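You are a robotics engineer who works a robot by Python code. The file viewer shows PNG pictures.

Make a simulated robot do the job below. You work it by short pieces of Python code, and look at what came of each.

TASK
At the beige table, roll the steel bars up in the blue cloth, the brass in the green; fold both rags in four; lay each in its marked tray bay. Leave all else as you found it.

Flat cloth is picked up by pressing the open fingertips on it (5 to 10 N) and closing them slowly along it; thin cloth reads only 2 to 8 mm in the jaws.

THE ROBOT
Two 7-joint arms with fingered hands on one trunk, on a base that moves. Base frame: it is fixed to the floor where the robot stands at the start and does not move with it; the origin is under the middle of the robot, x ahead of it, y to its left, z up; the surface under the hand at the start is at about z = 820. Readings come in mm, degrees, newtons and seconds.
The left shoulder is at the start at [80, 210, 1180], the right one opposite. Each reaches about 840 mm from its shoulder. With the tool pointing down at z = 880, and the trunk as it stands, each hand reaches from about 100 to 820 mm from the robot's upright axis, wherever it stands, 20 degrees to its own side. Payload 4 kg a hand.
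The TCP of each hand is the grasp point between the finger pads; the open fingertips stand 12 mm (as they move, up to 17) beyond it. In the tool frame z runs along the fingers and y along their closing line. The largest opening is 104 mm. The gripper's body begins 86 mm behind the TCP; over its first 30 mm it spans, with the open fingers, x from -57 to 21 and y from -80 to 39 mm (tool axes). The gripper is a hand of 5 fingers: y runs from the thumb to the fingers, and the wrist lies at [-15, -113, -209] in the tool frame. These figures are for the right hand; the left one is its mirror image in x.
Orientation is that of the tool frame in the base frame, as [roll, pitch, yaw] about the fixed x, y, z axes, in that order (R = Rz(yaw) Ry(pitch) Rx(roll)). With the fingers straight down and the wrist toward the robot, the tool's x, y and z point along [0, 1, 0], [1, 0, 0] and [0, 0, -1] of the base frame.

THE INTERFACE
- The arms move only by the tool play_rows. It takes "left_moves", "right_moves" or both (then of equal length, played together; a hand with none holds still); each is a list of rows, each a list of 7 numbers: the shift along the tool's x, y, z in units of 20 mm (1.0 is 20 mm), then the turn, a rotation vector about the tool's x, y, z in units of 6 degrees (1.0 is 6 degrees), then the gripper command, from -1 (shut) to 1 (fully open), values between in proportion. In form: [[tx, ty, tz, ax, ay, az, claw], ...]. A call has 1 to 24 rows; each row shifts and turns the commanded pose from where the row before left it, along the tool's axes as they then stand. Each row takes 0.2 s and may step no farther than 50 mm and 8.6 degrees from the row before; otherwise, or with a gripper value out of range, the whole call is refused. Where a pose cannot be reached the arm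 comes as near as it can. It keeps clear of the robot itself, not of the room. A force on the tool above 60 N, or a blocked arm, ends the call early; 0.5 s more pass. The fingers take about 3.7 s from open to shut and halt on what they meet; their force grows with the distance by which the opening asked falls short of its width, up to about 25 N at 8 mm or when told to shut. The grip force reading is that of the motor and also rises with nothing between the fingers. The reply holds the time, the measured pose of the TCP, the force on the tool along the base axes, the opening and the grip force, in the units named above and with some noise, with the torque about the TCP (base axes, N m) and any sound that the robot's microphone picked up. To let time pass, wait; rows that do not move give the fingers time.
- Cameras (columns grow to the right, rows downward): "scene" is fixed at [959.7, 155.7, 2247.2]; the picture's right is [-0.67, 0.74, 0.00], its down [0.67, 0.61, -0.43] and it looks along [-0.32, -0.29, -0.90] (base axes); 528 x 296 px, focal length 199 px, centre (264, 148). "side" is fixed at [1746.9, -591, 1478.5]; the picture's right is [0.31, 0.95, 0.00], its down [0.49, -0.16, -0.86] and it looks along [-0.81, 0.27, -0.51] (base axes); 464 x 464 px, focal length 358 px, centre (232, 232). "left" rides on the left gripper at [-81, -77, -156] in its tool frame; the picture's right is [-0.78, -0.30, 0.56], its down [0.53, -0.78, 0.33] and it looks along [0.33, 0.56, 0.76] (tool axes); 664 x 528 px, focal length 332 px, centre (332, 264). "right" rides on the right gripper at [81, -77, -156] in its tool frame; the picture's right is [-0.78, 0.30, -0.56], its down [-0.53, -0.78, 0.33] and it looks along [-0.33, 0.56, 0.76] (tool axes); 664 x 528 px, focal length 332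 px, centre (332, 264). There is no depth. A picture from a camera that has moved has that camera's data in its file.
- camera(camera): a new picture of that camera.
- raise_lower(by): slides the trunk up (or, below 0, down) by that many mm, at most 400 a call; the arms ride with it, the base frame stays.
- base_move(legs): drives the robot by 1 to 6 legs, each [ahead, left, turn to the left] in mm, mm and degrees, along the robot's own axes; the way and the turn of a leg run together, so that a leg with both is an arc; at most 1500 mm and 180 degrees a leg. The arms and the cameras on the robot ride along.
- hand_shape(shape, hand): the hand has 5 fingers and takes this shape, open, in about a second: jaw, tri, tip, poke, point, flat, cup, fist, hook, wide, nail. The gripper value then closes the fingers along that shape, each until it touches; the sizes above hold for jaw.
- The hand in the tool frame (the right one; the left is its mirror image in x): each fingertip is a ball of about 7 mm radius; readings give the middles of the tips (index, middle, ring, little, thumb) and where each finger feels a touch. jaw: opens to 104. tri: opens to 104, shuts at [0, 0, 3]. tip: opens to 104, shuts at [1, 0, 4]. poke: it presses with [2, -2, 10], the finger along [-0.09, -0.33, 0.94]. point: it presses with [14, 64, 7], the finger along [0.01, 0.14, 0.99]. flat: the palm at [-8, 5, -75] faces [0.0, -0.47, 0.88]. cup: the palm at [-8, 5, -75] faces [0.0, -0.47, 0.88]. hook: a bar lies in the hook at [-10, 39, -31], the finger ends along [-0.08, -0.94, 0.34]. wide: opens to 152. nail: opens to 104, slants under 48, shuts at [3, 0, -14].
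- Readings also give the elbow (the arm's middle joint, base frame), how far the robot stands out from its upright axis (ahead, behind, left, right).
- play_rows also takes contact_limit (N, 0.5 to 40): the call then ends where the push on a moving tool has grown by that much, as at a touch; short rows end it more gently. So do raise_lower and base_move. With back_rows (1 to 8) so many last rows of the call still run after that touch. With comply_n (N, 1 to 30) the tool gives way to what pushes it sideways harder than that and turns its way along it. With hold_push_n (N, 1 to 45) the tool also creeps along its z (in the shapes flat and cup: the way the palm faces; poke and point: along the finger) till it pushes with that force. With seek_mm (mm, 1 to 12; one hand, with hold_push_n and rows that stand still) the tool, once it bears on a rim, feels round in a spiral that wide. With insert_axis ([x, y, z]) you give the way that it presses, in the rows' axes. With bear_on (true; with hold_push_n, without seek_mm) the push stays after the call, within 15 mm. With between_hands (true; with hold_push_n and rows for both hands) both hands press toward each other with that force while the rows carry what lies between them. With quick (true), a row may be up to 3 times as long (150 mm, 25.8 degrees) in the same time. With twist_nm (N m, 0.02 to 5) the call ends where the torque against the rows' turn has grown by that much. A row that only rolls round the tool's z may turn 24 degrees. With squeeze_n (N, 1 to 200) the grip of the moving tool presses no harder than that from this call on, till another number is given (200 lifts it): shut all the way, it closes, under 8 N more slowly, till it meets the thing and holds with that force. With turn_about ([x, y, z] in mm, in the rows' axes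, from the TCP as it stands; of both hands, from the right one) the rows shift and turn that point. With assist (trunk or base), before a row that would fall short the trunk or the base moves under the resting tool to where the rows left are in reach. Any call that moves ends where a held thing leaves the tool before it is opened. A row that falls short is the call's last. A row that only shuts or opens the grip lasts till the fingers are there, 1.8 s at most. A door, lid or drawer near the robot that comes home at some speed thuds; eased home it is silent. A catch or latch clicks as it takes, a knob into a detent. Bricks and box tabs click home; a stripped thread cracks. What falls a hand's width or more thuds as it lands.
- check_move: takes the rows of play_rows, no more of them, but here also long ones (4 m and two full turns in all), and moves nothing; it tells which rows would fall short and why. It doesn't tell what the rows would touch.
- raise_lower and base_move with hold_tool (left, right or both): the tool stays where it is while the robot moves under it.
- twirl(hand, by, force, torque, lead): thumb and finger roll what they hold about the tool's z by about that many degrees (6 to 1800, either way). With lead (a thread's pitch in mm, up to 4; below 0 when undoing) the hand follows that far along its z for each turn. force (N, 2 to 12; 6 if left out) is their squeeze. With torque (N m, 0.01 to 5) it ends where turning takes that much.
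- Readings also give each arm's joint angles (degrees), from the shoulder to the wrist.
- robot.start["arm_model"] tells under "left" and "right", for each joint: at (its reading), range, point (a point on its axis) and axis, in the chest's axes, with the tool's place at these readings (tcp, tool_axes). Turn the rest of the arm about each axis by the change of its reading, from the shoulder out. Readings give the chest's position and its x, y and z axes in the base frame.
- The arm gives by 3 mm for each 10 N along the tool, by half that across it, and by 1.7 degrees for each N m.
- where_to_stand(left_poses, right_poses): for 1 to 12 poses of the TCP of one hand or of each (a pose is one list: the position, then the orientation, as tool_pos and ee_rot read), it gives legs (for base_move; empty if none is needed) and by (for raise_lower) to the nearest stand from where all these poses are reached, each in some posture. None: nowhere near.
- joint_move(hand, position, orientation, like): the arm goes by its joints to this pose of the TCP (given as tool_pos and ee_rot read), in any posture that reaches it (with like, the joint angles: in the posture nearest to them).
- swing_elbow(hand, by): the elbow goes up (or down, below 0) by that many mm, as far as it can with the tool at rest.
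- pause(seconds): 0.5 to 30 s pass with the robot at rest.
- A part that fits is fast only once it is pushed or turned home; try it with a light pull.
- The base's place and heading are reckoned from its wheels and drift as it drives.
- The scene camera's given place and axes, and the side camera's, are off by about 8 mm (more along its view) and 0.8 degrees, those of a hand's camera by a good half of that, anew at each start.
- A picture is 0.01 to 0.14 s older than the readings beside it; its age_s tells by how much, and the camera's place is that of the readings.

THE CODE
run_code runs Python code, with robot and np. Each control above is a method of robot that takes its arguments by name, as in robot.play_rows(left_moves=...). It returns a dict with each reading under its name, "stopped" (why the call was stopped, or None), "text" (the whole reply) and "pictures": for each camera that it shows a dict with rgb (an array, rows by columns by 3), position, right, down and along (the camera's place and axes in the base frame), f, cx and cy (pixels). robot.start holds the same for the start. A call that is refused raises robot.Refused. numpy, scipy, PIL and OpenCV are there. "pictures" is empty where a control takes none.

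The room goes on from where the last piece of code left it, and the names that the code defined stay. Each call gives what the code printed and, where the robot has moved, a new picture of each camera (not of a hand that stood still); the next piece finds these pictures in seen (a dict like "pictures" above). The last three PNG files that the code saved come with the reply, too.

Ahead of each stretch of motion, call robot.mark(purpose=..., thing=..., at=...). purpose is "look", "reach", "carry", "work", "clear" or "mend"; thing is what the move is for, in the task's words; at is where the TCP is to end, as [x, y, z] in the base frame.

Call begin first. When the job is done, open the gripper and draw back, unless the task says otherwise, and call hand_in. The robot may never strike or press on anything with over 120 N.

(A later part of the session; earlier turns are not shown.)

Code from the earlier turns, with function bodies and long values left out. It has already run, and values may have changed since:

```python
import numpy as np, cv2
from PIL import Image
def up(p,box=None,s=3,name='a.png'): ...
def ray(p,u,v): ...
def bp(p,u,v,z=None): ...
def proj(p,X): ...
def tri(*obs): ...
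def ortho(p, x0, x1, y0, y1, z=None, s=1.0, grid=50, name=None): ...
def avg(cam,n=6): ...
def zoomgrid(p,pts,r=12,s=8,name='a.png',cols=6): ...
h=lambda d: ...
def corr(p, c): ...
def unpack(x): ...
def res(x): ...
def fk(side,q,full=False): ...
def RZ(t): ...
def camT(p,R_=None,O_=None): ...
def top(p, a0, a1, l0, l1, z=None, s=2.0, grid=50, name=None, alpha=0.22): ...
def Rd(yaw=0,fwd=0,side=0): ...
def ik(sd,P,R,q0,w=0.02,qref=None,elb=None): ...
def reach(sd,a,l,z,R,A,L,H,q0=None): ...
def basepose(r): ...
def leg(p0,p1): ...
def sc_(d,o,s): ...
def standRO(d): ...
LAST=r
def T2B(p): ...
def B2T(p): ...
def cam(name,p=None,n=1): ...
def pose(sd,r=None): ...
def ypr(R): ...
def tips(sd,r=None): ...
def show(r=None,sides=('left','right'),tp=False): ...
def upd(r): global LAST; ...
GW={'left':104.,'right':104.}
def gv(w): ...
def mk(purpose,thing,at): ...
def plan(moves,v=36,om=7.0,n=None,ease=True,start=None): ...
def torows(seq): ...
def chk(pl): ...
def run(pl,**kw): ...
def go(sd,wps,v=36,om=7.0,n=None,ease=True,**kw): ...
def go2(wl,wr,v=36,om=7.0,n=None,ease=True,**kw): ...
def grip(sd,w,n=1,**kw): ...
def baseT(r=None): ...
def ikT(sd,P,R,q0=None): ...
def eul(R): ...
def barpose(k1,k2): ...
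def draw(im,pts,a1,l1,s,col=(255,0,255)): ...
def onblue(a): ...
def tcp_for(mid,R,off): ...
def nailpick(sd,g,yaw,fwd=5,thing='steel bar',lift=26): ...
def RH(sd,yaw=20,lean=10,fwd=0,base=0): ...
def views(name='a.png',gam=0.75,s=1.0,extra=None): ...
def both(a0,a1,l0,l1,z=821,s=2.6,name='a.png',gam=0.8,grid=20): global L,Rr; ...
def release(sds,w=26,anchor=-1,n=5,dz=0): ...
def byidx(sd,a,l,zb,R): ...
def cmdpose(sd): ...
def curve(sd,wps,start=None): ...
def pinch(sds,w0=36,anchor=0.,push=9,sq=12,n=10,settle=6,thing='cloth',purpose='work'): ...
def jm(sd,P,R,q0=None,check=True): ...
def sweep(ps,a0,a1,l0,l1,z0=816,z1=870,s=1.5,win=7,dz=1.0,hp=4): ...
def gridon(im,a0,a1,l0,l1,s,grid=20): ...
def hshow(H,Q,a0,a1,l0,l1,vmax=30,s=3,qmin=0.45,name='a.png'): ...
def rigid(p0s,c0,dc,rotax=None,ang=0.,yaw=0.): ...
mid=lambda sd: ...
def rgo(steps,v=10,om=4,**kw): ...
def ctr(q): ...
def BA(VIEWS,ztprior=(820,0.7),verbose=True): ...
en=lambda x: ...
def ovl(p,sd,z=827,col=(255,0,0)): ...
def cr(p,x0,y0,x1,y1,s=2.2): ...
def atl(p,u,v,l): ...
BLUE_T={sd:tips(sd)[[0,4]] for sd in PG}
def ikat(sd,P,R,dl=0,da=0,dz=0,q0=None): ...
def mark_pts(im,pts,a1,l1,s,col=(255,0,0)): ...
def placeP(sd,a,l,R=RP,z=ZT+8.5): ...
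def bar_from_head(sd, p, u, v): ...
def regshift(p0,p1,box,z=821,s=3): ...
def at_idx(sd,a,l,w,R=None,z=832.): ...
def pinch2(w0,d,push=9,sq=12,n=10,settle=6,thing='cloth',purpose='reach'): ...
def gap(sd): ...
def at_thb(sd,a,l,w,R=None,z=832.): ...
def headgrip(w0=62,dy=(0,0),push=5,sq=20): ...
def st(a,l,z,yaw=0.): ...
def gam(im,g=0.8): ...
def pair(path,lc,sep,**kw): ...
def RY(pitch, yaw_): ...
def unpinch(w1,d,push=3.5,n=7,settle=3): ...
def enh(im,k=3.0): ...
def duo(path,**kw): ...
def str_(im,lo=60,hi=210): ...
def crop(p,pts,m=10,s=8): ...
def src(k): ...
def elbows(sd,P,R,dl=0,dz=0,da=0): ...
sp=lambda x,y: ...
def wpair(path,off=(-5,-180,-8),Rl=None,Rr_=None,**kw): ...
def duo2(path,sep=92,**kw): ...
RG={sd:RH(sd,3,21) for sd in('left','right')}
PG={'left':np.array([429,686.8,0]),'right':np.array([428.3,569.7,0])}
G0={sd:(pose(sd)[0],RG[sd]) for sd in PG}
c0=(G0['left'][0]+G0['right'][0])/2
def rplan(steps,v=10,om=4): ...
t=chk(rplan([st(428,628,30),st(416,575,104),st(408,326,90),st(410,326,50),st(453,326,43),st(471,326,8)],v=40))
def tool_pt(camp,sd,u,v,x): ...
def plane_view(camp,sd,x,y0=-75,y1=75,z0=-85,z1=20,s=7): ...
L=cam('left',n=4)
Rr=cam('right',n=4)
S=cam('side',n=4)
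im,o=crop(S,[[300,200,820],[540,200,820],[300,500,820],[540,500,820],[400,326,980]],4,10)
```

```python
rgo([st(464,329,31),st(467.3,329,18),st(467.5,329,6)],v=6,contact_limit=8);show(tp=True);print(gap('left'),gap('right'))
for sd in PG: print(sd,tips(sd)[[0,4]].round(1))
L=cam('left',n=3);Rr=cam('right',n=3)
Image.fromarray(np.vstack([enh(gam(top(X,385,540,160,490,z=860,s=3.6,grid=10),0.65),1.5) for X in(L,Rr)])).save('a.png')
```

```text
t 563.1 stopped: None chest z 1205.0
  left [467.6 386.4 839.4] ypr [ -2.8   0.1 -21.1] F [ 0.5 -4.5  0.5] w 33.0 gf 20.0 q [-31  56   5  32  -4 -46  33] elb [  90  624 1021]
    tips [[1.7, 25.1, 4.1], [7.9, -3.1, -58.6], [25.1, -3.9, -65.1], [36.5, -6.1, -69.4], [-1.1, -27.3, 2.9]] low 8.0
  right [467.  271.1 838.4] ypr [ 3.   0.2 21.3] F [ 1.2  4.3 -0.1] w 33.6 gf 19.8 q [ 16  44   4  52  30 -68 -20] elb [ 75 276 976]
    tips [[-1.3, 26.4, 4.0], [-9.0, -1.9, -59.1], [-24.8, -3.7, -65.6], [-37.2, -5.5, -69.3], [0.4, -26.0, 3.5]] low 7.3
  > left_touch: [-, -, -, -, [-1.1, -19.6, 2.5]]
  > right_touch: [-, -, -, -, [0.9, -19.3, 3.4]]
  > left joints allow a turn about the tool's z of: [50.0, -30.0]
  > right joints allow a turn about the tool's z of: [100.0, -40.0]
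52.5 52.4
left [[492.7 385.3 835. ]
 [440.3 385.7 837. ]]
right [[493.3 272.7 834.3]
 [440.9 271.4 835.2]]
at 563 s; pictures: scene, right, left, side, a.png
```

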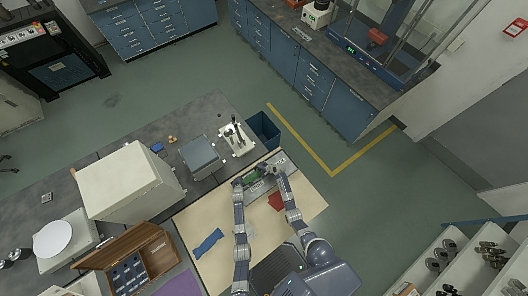

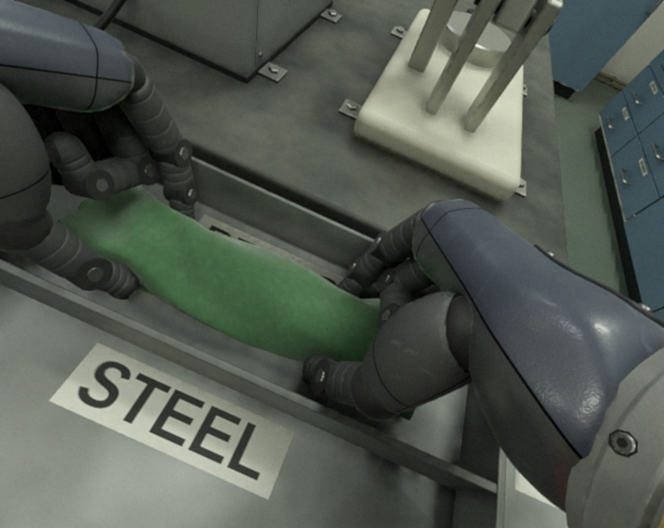

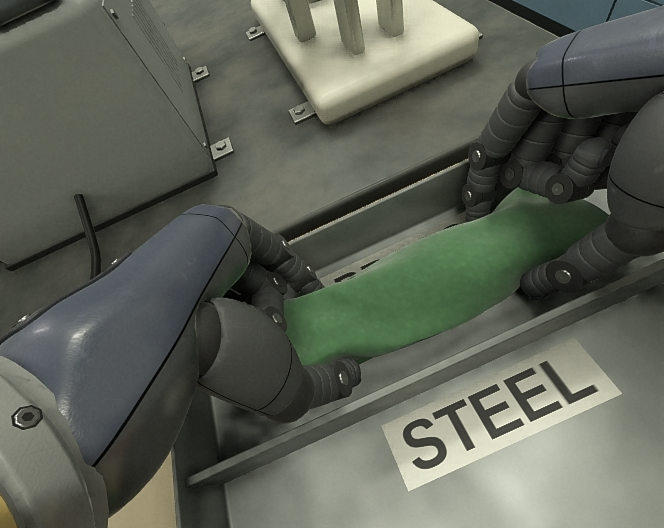

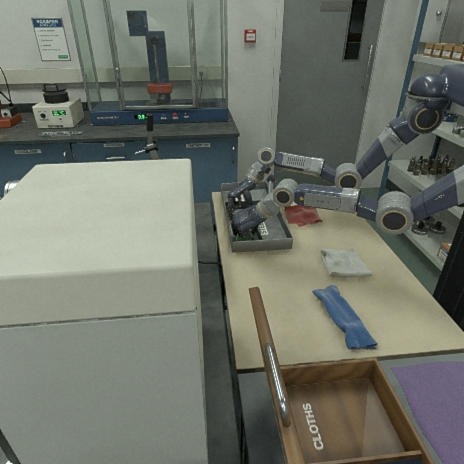

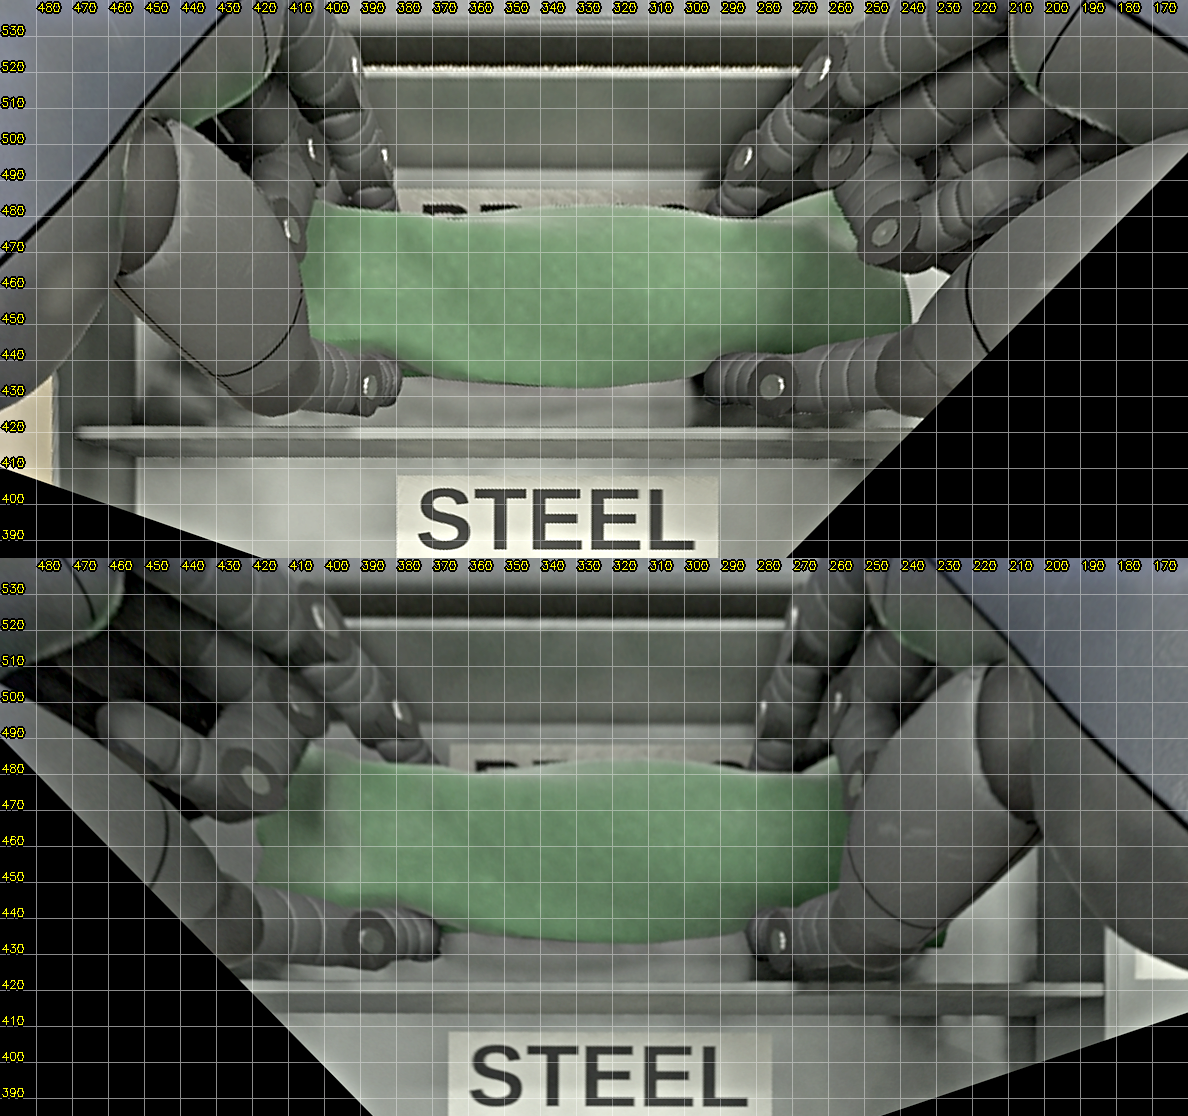

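```python
rgo([st(467.5,329,3.5)],v=4)
mk('clear','green cloth roll',[440,400,905])
GW['left']=GW['right']=34
grip(['left','right'],43,n=2);show(tp=True)
pl_=pose('left')[0];pr_=pose('right')[0]
go2([(pl_+[0,0,10],RG['left'],47),(pl_+[-1,0,28],RG['left'],54),(pl_+[-2,0,48],RG['left'],58),(pl_+[-26,8,74],RG['left'],62)],
    [(pr_+[0,0,10],RG['right'],47),(pr_+[-1,0,28],RG['right'],54),(pr_+[-2,0,48],RG['right'],58),(pr_+[-26,6,74],RG['right'],62)],v=12)
show()
L=cam('left',n=4);Rr=cam('right',n=4)
Image.fromarray(np.vstack([enh(gam(top(X,385,540,160,490,z=832,s=3.6,grid=10),0.65),1.5) for X in(L,Rr)])).save('a.png')
```

```text
t 566.7 stopped: None chest z 1205.0
  left [467.8 387.4 837.8] ypr [ -2.9  -0.2 -20.9] F [ 0.8 -2.8  2. ] w 43.8 gf 0.0 q [-31  56   5  31  -4 -46  33] elb [  91  625 1023]
    tips [[-0.2, 28.8, 3.8], [9.4, -2.9, -47.8], [23.8, -7.2, -55.5], [37.1, -8.0, -61.9], [-0.1, -29.4, 1.5]] low 7.2
  right [467.3 271.9 836.5] ypr [ 2.9 -0.2 20.9] F [1.5 2.  3.3] w 42.2 gf 0.0 q [ 16  44   3  52  29 -68 -19] elb [ 76 276 977]
    tips [[0.1, 28.4, 4.3], [-7.4, -3.5, -47.2], [-24.5, -7.2, -54.9], [-35.6, -8.2, -61.6], [0.4, -29.5, 3.3]] low 5.4
  > left_mean force: [-2.32, -0.75, 1.36]
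  > left_touch: [-, -, -, -, [-0.3, -46.7, -21.9]]
  > right_mean force: [1.38, -1.09, 3.05]
  > right_touch: [[-5.9, 30.5, 11.4], -, -, -, [-6.0, -32.1, 11.2]]
  > left joints allow a turn about the tool's z of: [50.0, -30.0]
  > right joints allow a turn about the tool's z of: [100.0, -40.0]
t 569.8 stopped: None chest z 1205.0
  left [441.6 397.8 908.8] ypr [ -2.9  -0.2 -20.9] F [ 1.7 -1.9  2.8] w 62.1 gf 0.0 q [-32  53   5  52  -4 -63  32] elb [  78  627 1007]
  right [440.7 279.2 910.4] ypr [ 3.  -0.1 20.9] F [ 1.4 -0.7 -1.9] w 60.5 gf 0.0 q [ 16  44   3  68  28 -82 -12] elb [ 72 276 974]
  > left joints allow a turn about the tool's z of: [80.0, -50.0]
  > right joints allow a turn about the tool's z of: [120.0, -70.0]
at 570 s; pictures: scene, right, left, side, a.png
```

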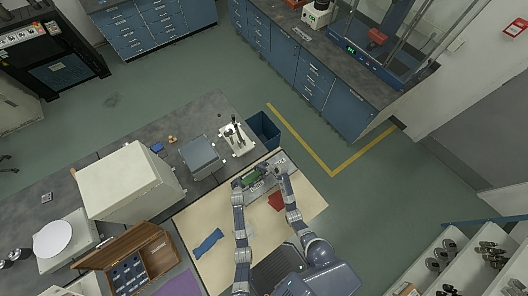

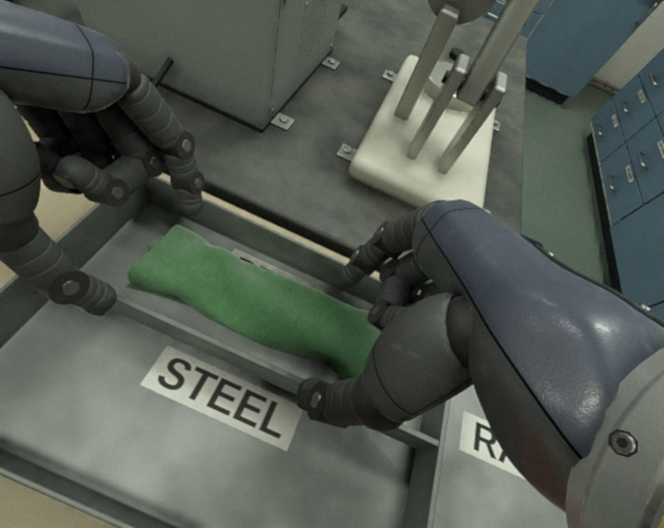

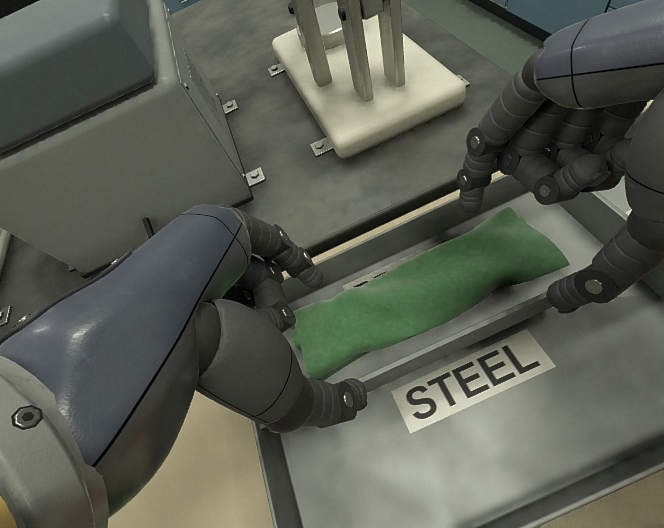

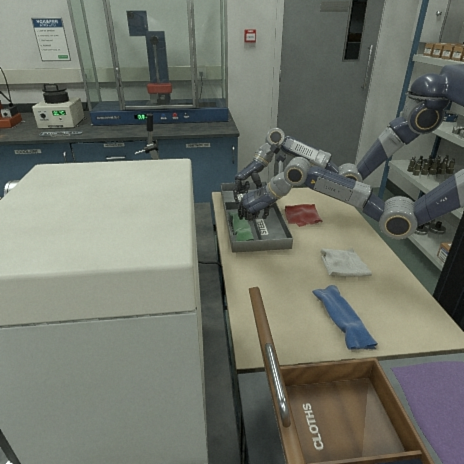

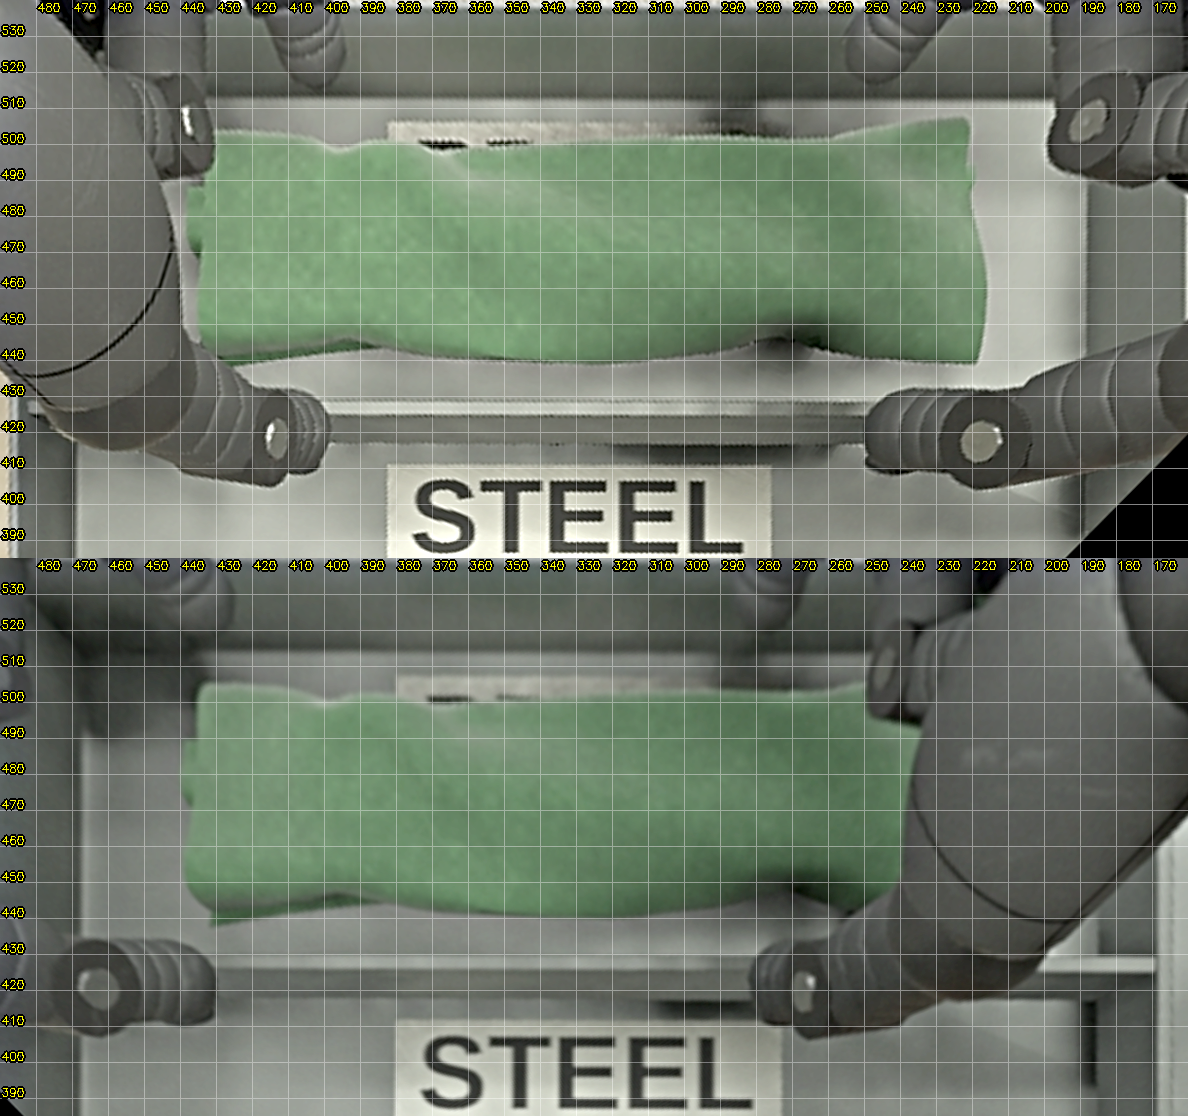

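```python
RGb={sd:RH(sd,3,21,base=7) for sd in('left','right')}
PB={'left':np.array([264.5,849.8,0]),'right':np.array([280.3,733.4,0])}
pl=plan({'left':[([365,600,912],RH('left',3,21,base=3),66),([280,800,900],RGb['left'],68),(PB['left']+[-4,0,878],RGb['left'],68)],
         'right':[([372,482,912],RH('right',3,21,base=3),66),([296,683,900],RGb['right'],68),(PB['right']+[-4,0,878],RGb['right'],68)]},v=38,om=6)
t=chk(pl)
if 'every row' in t:
    mk('reach','blue cloth roll',PB['left']+[0,0,832.5])
    run(pl);show(tp=True)
    L=cam('left',n=5);Rr=cam('right',n=5)
    ims=[]
    for X in(L,Rr):
        im=enh(gam(top(X,205,345,660,930,z=830,s=4.5,grid=10)),1.5)
        mark_pts(im,np.vstack([BLUE_T['left'][:,:2],BLUE_T['right'][:,:2]]),345,930,4.5,(255,0,0));ims.append(im)
    Image.fromarray(np.vstack(ims)).save('a.png')
```

```text
check(15 rows): every row is in reach
left fingertips at the last pose, as now bent (base frame): [[1272.0, -145.0, 874.0], [1304.0, -108.0, 919.0], [1323.0, -107.0, 920.0], [1337.0, -108.0, 922.0], [1284.0, -69.0, 875.0]]
right fingertips at the last pose, as now bent (base frame): [[1162.0, -137.0, 874.0], [1138.0, -94.0, 918.0], [1119.0, -90.0, 919.0], [1106.0, -88.0, 922.0], [1164.0, -61.0, 874.0]]
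t 573.8 stopped: None chest z 1205.0
  left [262.  850.6 878. ] ypr [  3.6   0.  -21.3] F [ 0.4 -1.5  2.2] w 69.4 gf 0.1 q [ 12  16  29 103  29 -96 -21] elb [-44 754 912]
    tips [[-0.4, 41.0, 4.5], [9.4, -2.9, -47.8], [23.8, -7.2, -55.5], [37.1, -8.0, -61.9], [0.0, -41.5, 3.1]] low 47.0
  right [277.3 733.8 877.2] ypr [10.   0.2 20.9] F [ 1.2  2.1 -1.1] w 67.2 gf 0.0 q [-34  33 -18  79  -2 -70  49] elb [ 14 407 943]
    tips [[0.9, 41.2, 3.4], [-7.4, -3.5, -47.2], [-24.5, -7.2, -54.9], [-35.6, -8.2, -61.6], [0.4, -41.0, 2.5]] low 47.5
  > left joints allow a turn about the tool's z of: [170.0, -120.0]
  > right joints allow a turn about the tool's z of: [100.0, -130.0]
at 574 s; pictures: scene, right, left, side, a.png
```

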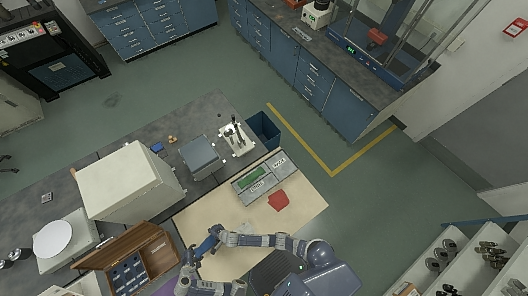

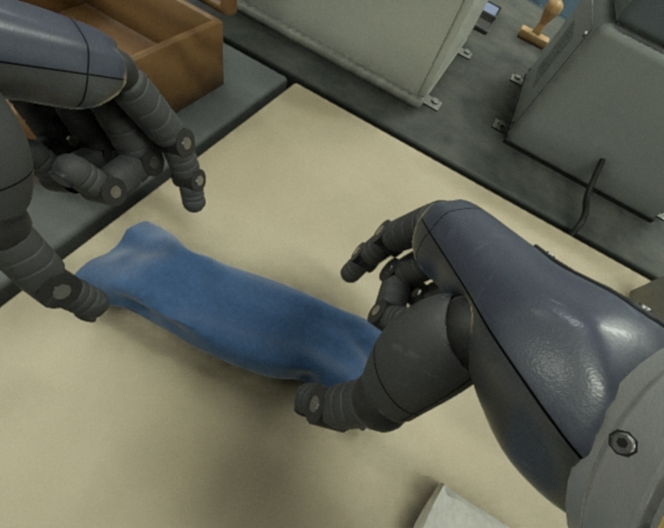

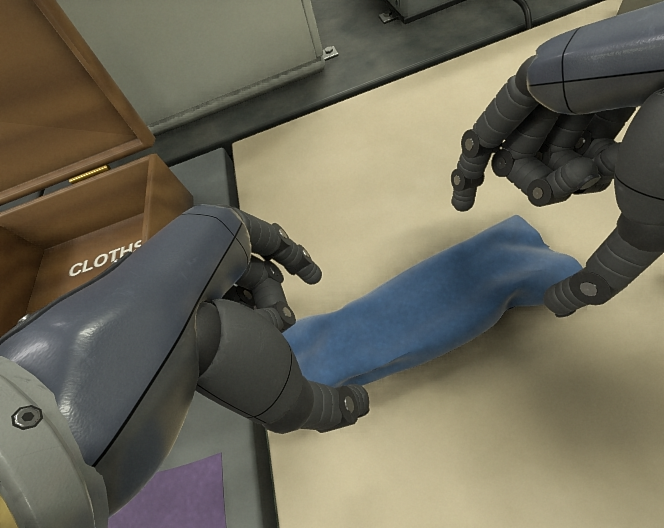

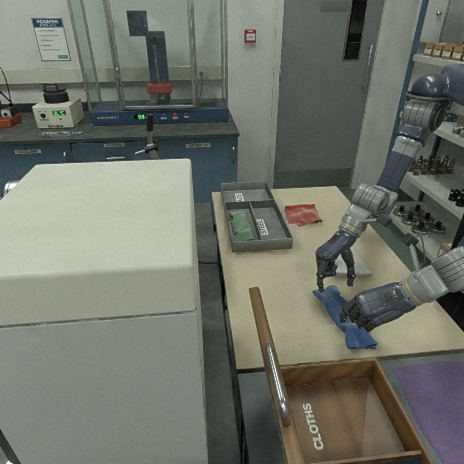

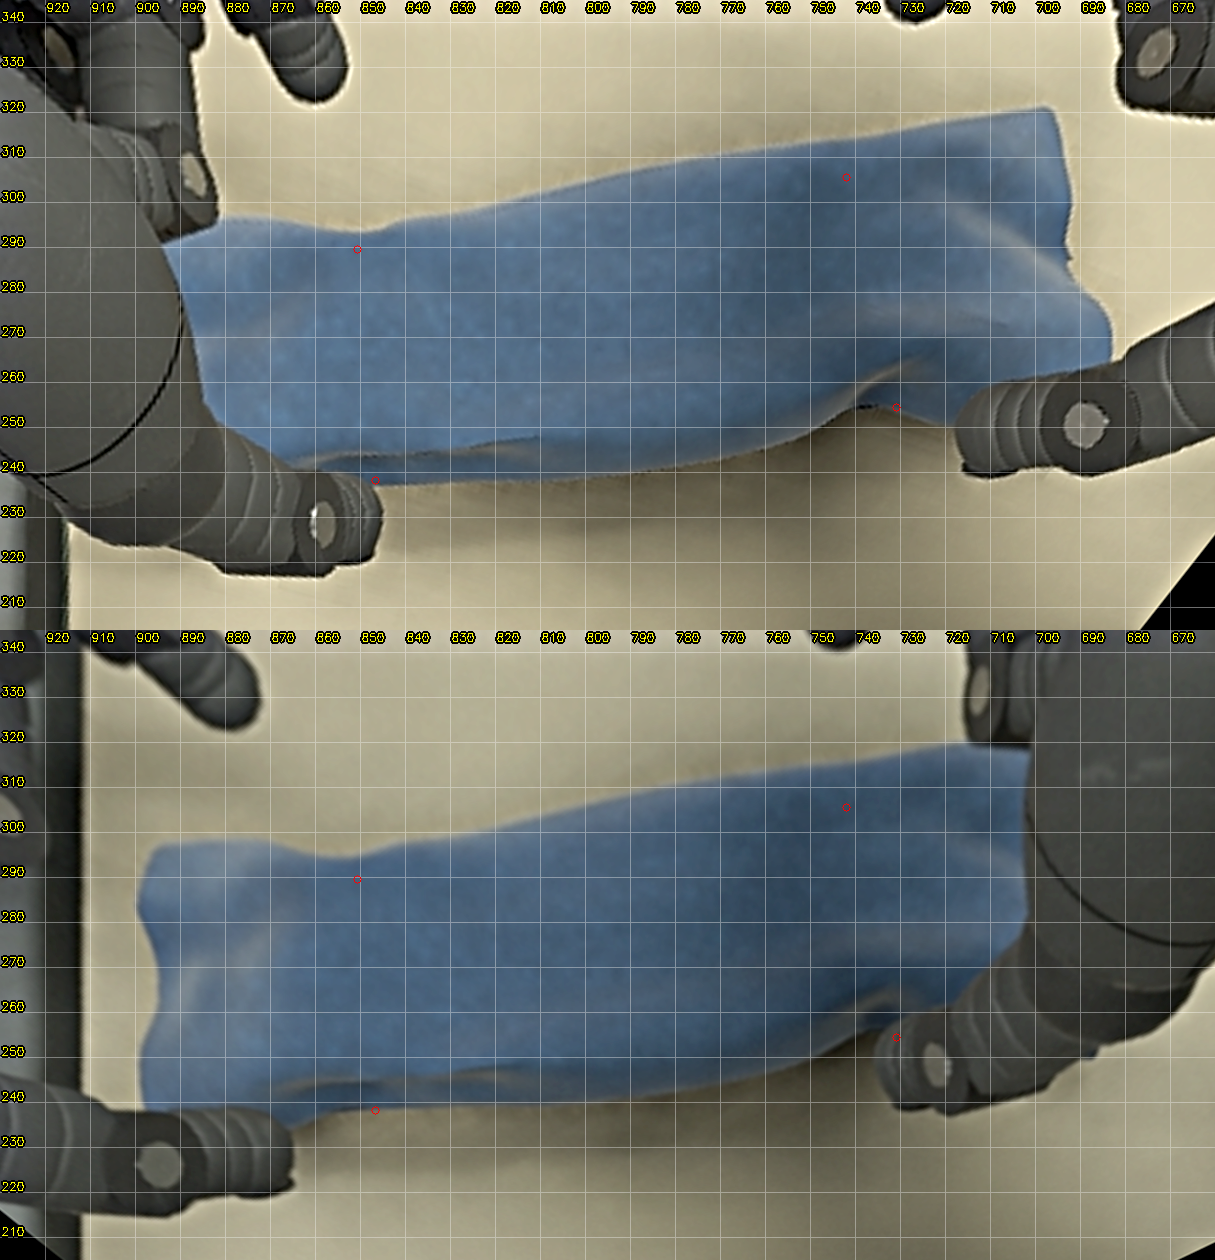

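```python
PB={'left':np.array([265.5,849.3,0]),'right':np.array([281.8,733.6,0])}
go2([(PB['left']+[0,0,850],RGb['left'],68),(PB['left']+[0,0,832.3],RGb['left'],68)],[(PB['right']+[0,0,850],RGb['right'],68),(PB['right']+[0,0,832.3],RGb['right'],68)],v=12)
show(tp=True)
if not LAST['stopped']: headgrip(68,(0,0))
both(205,345,660,930,z=828,s=2.6)
G0={sd:(pose(sd)[0],RGb[sd]) for sd in PB};c0=(G0['left'][0]+G0['right'][0])/2;print(c0,np.degrees(np.arctan2(*(G0['right'][0]-G0['left'][0])[[0,1]]*[1,-1])))
```

```text
t 575.4 stopped: None chest z 1205.0
  left [265.3 849.4 832.6] ypr [  4.    0.2 -21. ] F [ 2.3 -1.5  3. ] w 69.4 gf 0.1 q [ 10  12  28  98  30 -86 -24] elb [-67 748 908]
    tips [[-0.4, 41.0, 4.5], [9.4, -2.9, -47.8], [23.8, -7.2, -55.5], [37.1, -8.0, -61.9], [0.0, -41.5, 3.1]] low 1.7
  right [281.7 733.1 832.3] ypr [10.1  0.2 20.9] F [ 0.2  1.  -0.3] w 67.2 gf 0.0 q [-34  30 -18  74  -3 -62  50] elb [  4 400 937]
    tips [[0.9, 41.2, 3.4], [-7.4, -3.5, -47.2], [-24.5, -7.2, -54.9], [-35.6, -8.2, -61.6], [0.4, -41.0, 2.5]] low 2.6
  > left_touch: [-, -, -, -, [6.4, -46.8, 11.7]]
  > left joints allow a turn about the tool's z of: [170.0, -130.0]
  > right joints allow a turn about the tool's z of: [100.0, -120.0]
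t 579.9 stopped: None chest z 1205.0
  left [264.8 848.8 832.5] ypr [  4.1   0.2 -21. ] F [ 1.4 -1.   3.8] w 36.8 gf 11.0 q [ 10  12  28  98  30 -86 -24] elb [-67 748 908]
    tips [[-0.6, 26.0, 3.8], [7.9, -2.1, -58.7], [24.8, -6.6, -64.7], [37.7, -5.9, -70.5], [-1.7, -26.3, 2.5]] low 2.3
  right [281.6 735.1 831.9] ypr [ 9.9  0.1 21.1] F [-1.2 -0.6  6.2] w 35.8 gf 19.3 q [-34  31 -18  73  -3 -62  50] elb [  5 401 937]
    tips [[0.9, 24.7, 3.5], [-7.8, -3.3, -57.9], [-24.9, -5.5, -63.4], [-36.6, -6.5, -69.9], [1.7, -26.7, 2.9]] low 2.0
  > left_mean force: [-0.98, -0.89, 5.31]
  > left_touch: [-, -, -, -, [1.5, -23.9, 6.9]]
  > right_mean force: [0.15, 0.51, 4.74]
  > right_touch: [[-3.4, 25.4, 10.4], -, -, -, [-2.7, -27.7, 10.3]]
  > left joints allow a turn about the tool's z of: [170.0, -130.0]
  > right joints allow a turn about the tool's z of: [90.0, -120.0]
left [[290.9 848.7 829.3]
 [238.7 844.4 830.7]] 52.3
right [[305.6 741.4 829. ]
 [254.9 733.1 829.8]] 51.4
[273.20593009 791.95719474 832.2       ] 8.443437776928132
at 580 s; pictures: scene, right, left, side, a.png
```

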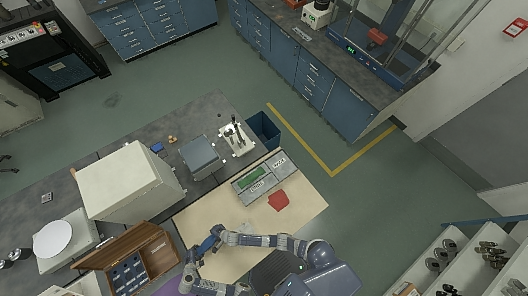

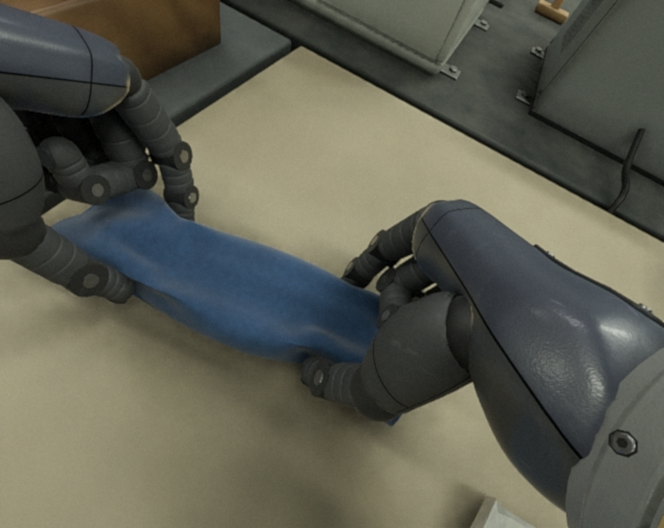

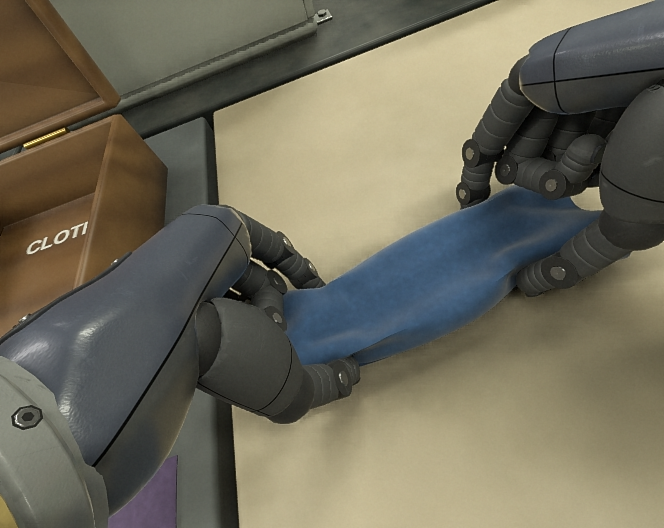

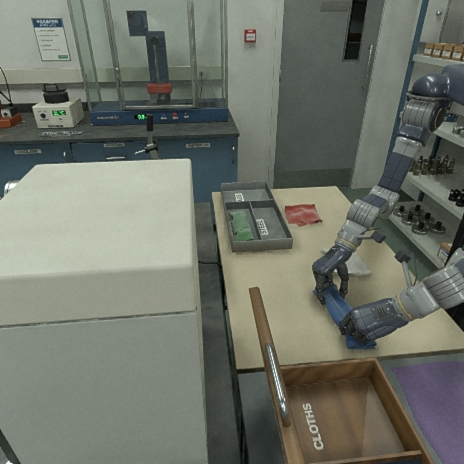

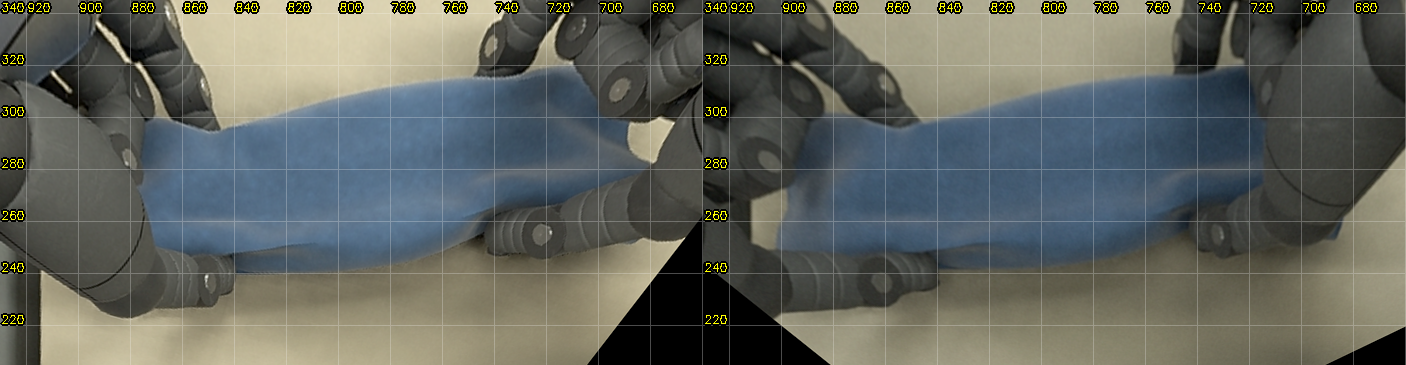

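```python
YB=-8.2
t=chk(rplan([st(273,792,30),st(285,740,100,-3),st(305,520,104,YB),st(310,329,84,YB),st(316,329,47,YB),st(360,329,43,YB),st(371,329,4,YB)],v=45,om=6))
mk('carry','blue cloth roll',[371,386,836])
rgo([st(273.2,792,12),st(274,791,30)],v=9);show(tp=True);print(gap('left'),gap('right'))
both(205,345,660,930,z=858,s=2.6)
S=cam('side',n=3);im,o=crop(S,[[200,680,820],[340,680,820],[200,920,820],[340,920,820],[270,800,920]],4,9);Image.fromarray(im).save('c.png')
```

```text
check(17 rows): every row is in reach
left fingertips at the last pose, as now bent (base frame): [[794.0, -144.0, 829.0], [831.0, -125.0, 885.0], [849.0, -127.0, 885.0], [862.0, -130.0, 885.0], [808.0, -94.0, 830.0]]
right fingertips at the last pose, as now bent (base frame): [[688.0, -120.0, 831.0], [663.0, -87.0, 885.0], [646.0, -81.0, 885.0], [632.0, -79.0, 886.0], [698.0, -69.0, 832.0]]
t 581.4 stopped: None chest z 1205.1
  left [265.8 847.8 861.6] ypr [  4.   -0.4 -20.8] F [ 0.3 -5.3 -0.9] w 34.6 gf 19.6 q [ 11  15  28 102  28 -92 -21] elb [-53 751 910]
    tips [[0.1, 25.4, 4.3], [7.9, -2.1, -58.7], [25.0, -5.5, -65.2], [37.1, -6.4, -71.8], [-1.7, -26.3, 2.5]] low 30.4
  right [282.  734.7 860.1] ypr [10.   0.2 20.9] F [ 0.4  2.3 -2. ] w 34.6 gf 19.8 q [-34  32 -17  77  -2 -67  49] elb [ 11 405 941]
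    tips [[-0.3, 26.2, 4.1], [-8.1, -2.1, -58.9], [-25.5, -4.1, -66.3], [-37.4, -4.6, -69.4], [2.2, -25.7, 2.7]] low 29.2
  > left_touch: [[1.4, 19.7, 4.5], -, -, -, [-0.2, -19.2, 3.6]]
  > right_touch: [-, -, -, -, [0.9, -18.8, 3.3]]
  > left joints allow a turn about the tool's z of: [170.0, -120.0]
  > right joints allow a turn about the tool's z of: [100.0, -130.0]
51.8 52.0
at 581 s; pictures: scene, right, left, side, a.png, c.png
```

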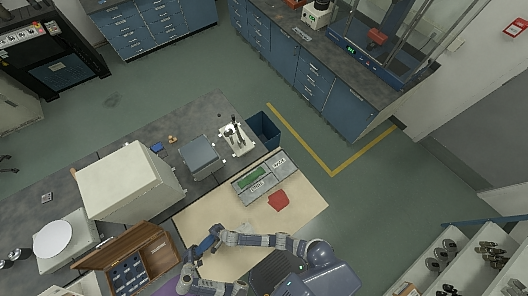

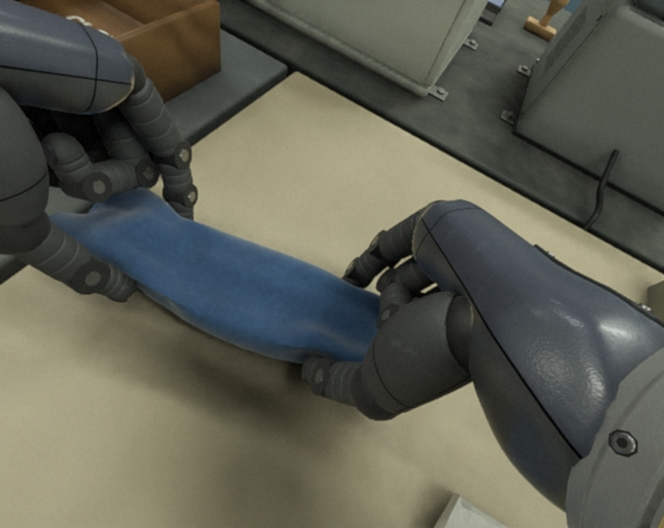

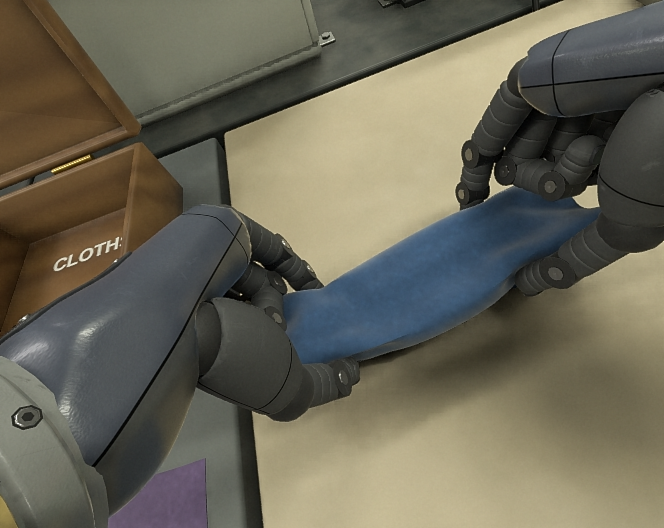

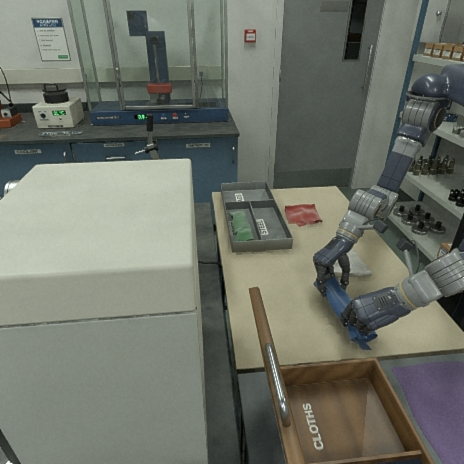

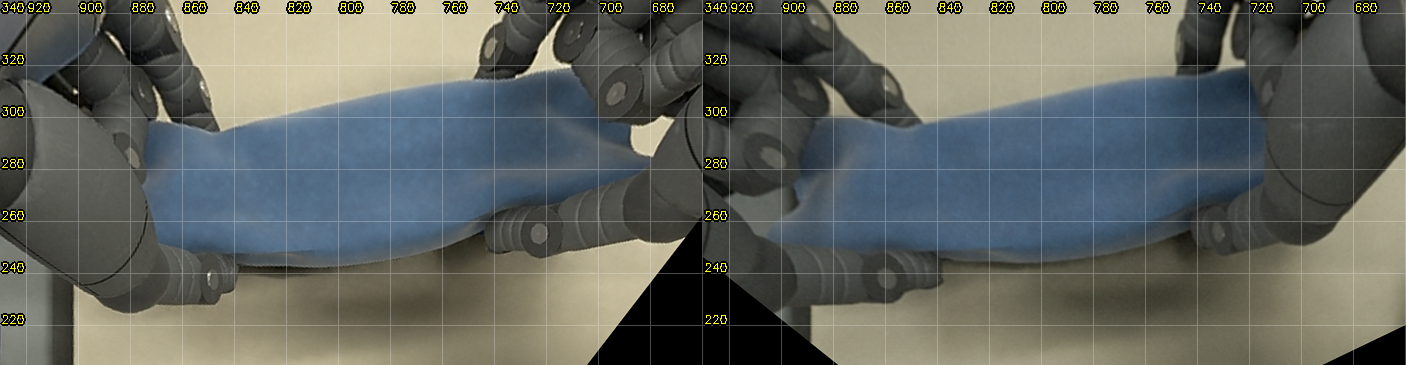

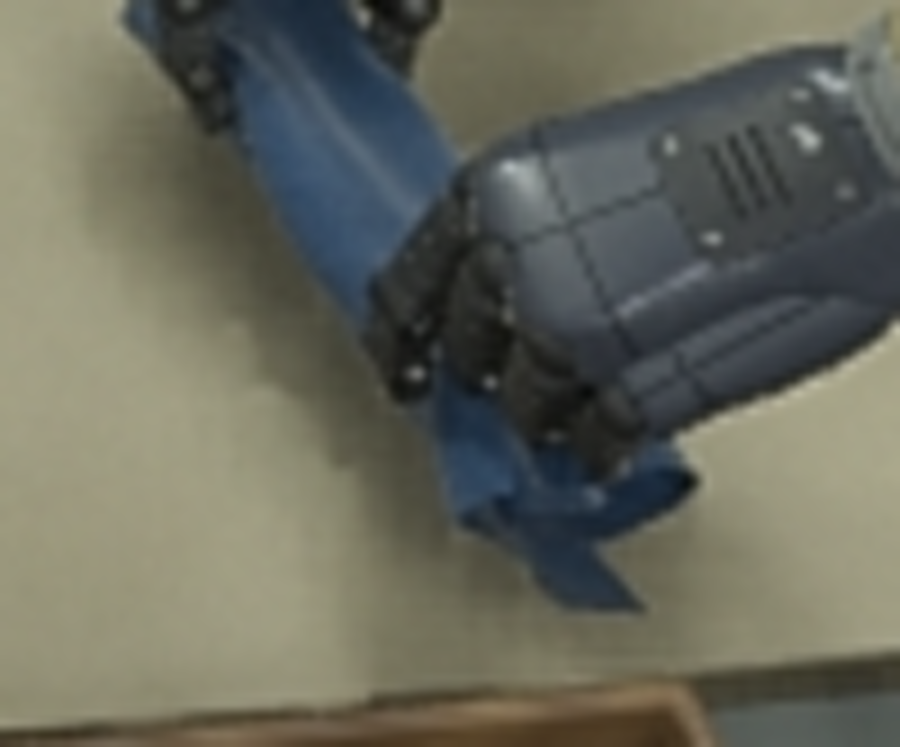

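```python
rgo([st(278,778,62,-1),st(288,725,94,-3),st(303,590,106,-7),st(311,440,104,YB),st(314,350,98,YB),st(314,329,80,YB)],v=18,om=4)
show(tp=True);print(gap('left'),gap('right'))
L=cam('left',n=4);Rr=cam('right',n=4);S=cam('side',n=4)
Image.fromarray(np.vstack([enh(gam(top(X,270,450,160,490,z=860,s=3.3,grid=10)),1.5) for X in(L,Rr)])).save('a.png')
im,o=crop(S,[[260,200,820],[540,200,820],[260,500,820],[540,500,820],[320,326,980]],4,10);Image.fromarray(im).save('c.png');print(o)
```

```text
t 588.4 stopped: None chest z 1205.0
  left [314.9 383.9 911.8] ypr [ -3.8   0.2 -21. ] F [ 1.5 -4.1  1. ] w 33.0 gf 19.6 q [-38  35  -4  82  -6 -76  44] elb [ 12 654 949]
    tips [[0.1, 25.4, 4.3], [7.9, -2.1, -58.7], [25.0, -5.5, -65.2], [37.1, -6.4, -71.8], [-1.7, -26.3, 2.5]] low 80.8
  right [315.6 269.3 911.4] ypr [ 2.  -0.2 21. ] F [ 1.4  4.4 -1.7] w 34.6 gf 20.0 q [ 18  25  10  98  29 -96 -13] elb [ -6 299 925]
    tips [[-0.3, 26.2, 4.1], [-8.1, -2.1, -58.9], [-25.5, -4.1, -66.3], [-37.4, -4.6, -69.4], [1.0, -25.6, 3.6]] low 80.4
  > left_touch: [[-0.3, 20.2, 4.3], -, -, -, [-0.9, -18.0, 3.5]]
  > right_touch: [-, -, -, -, [0.7, -18.9, 3.3]]
  > left joints allow a turn about the tool's z of: [140.0, -110.0]
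  > right joints allow a turn about the tool's z of: [110.0, -160.0]
51.8 51.8
(np.int64(215), np.int64(181))
at 589 s; pictures: scene, right, left, side, a.png, c.png
```

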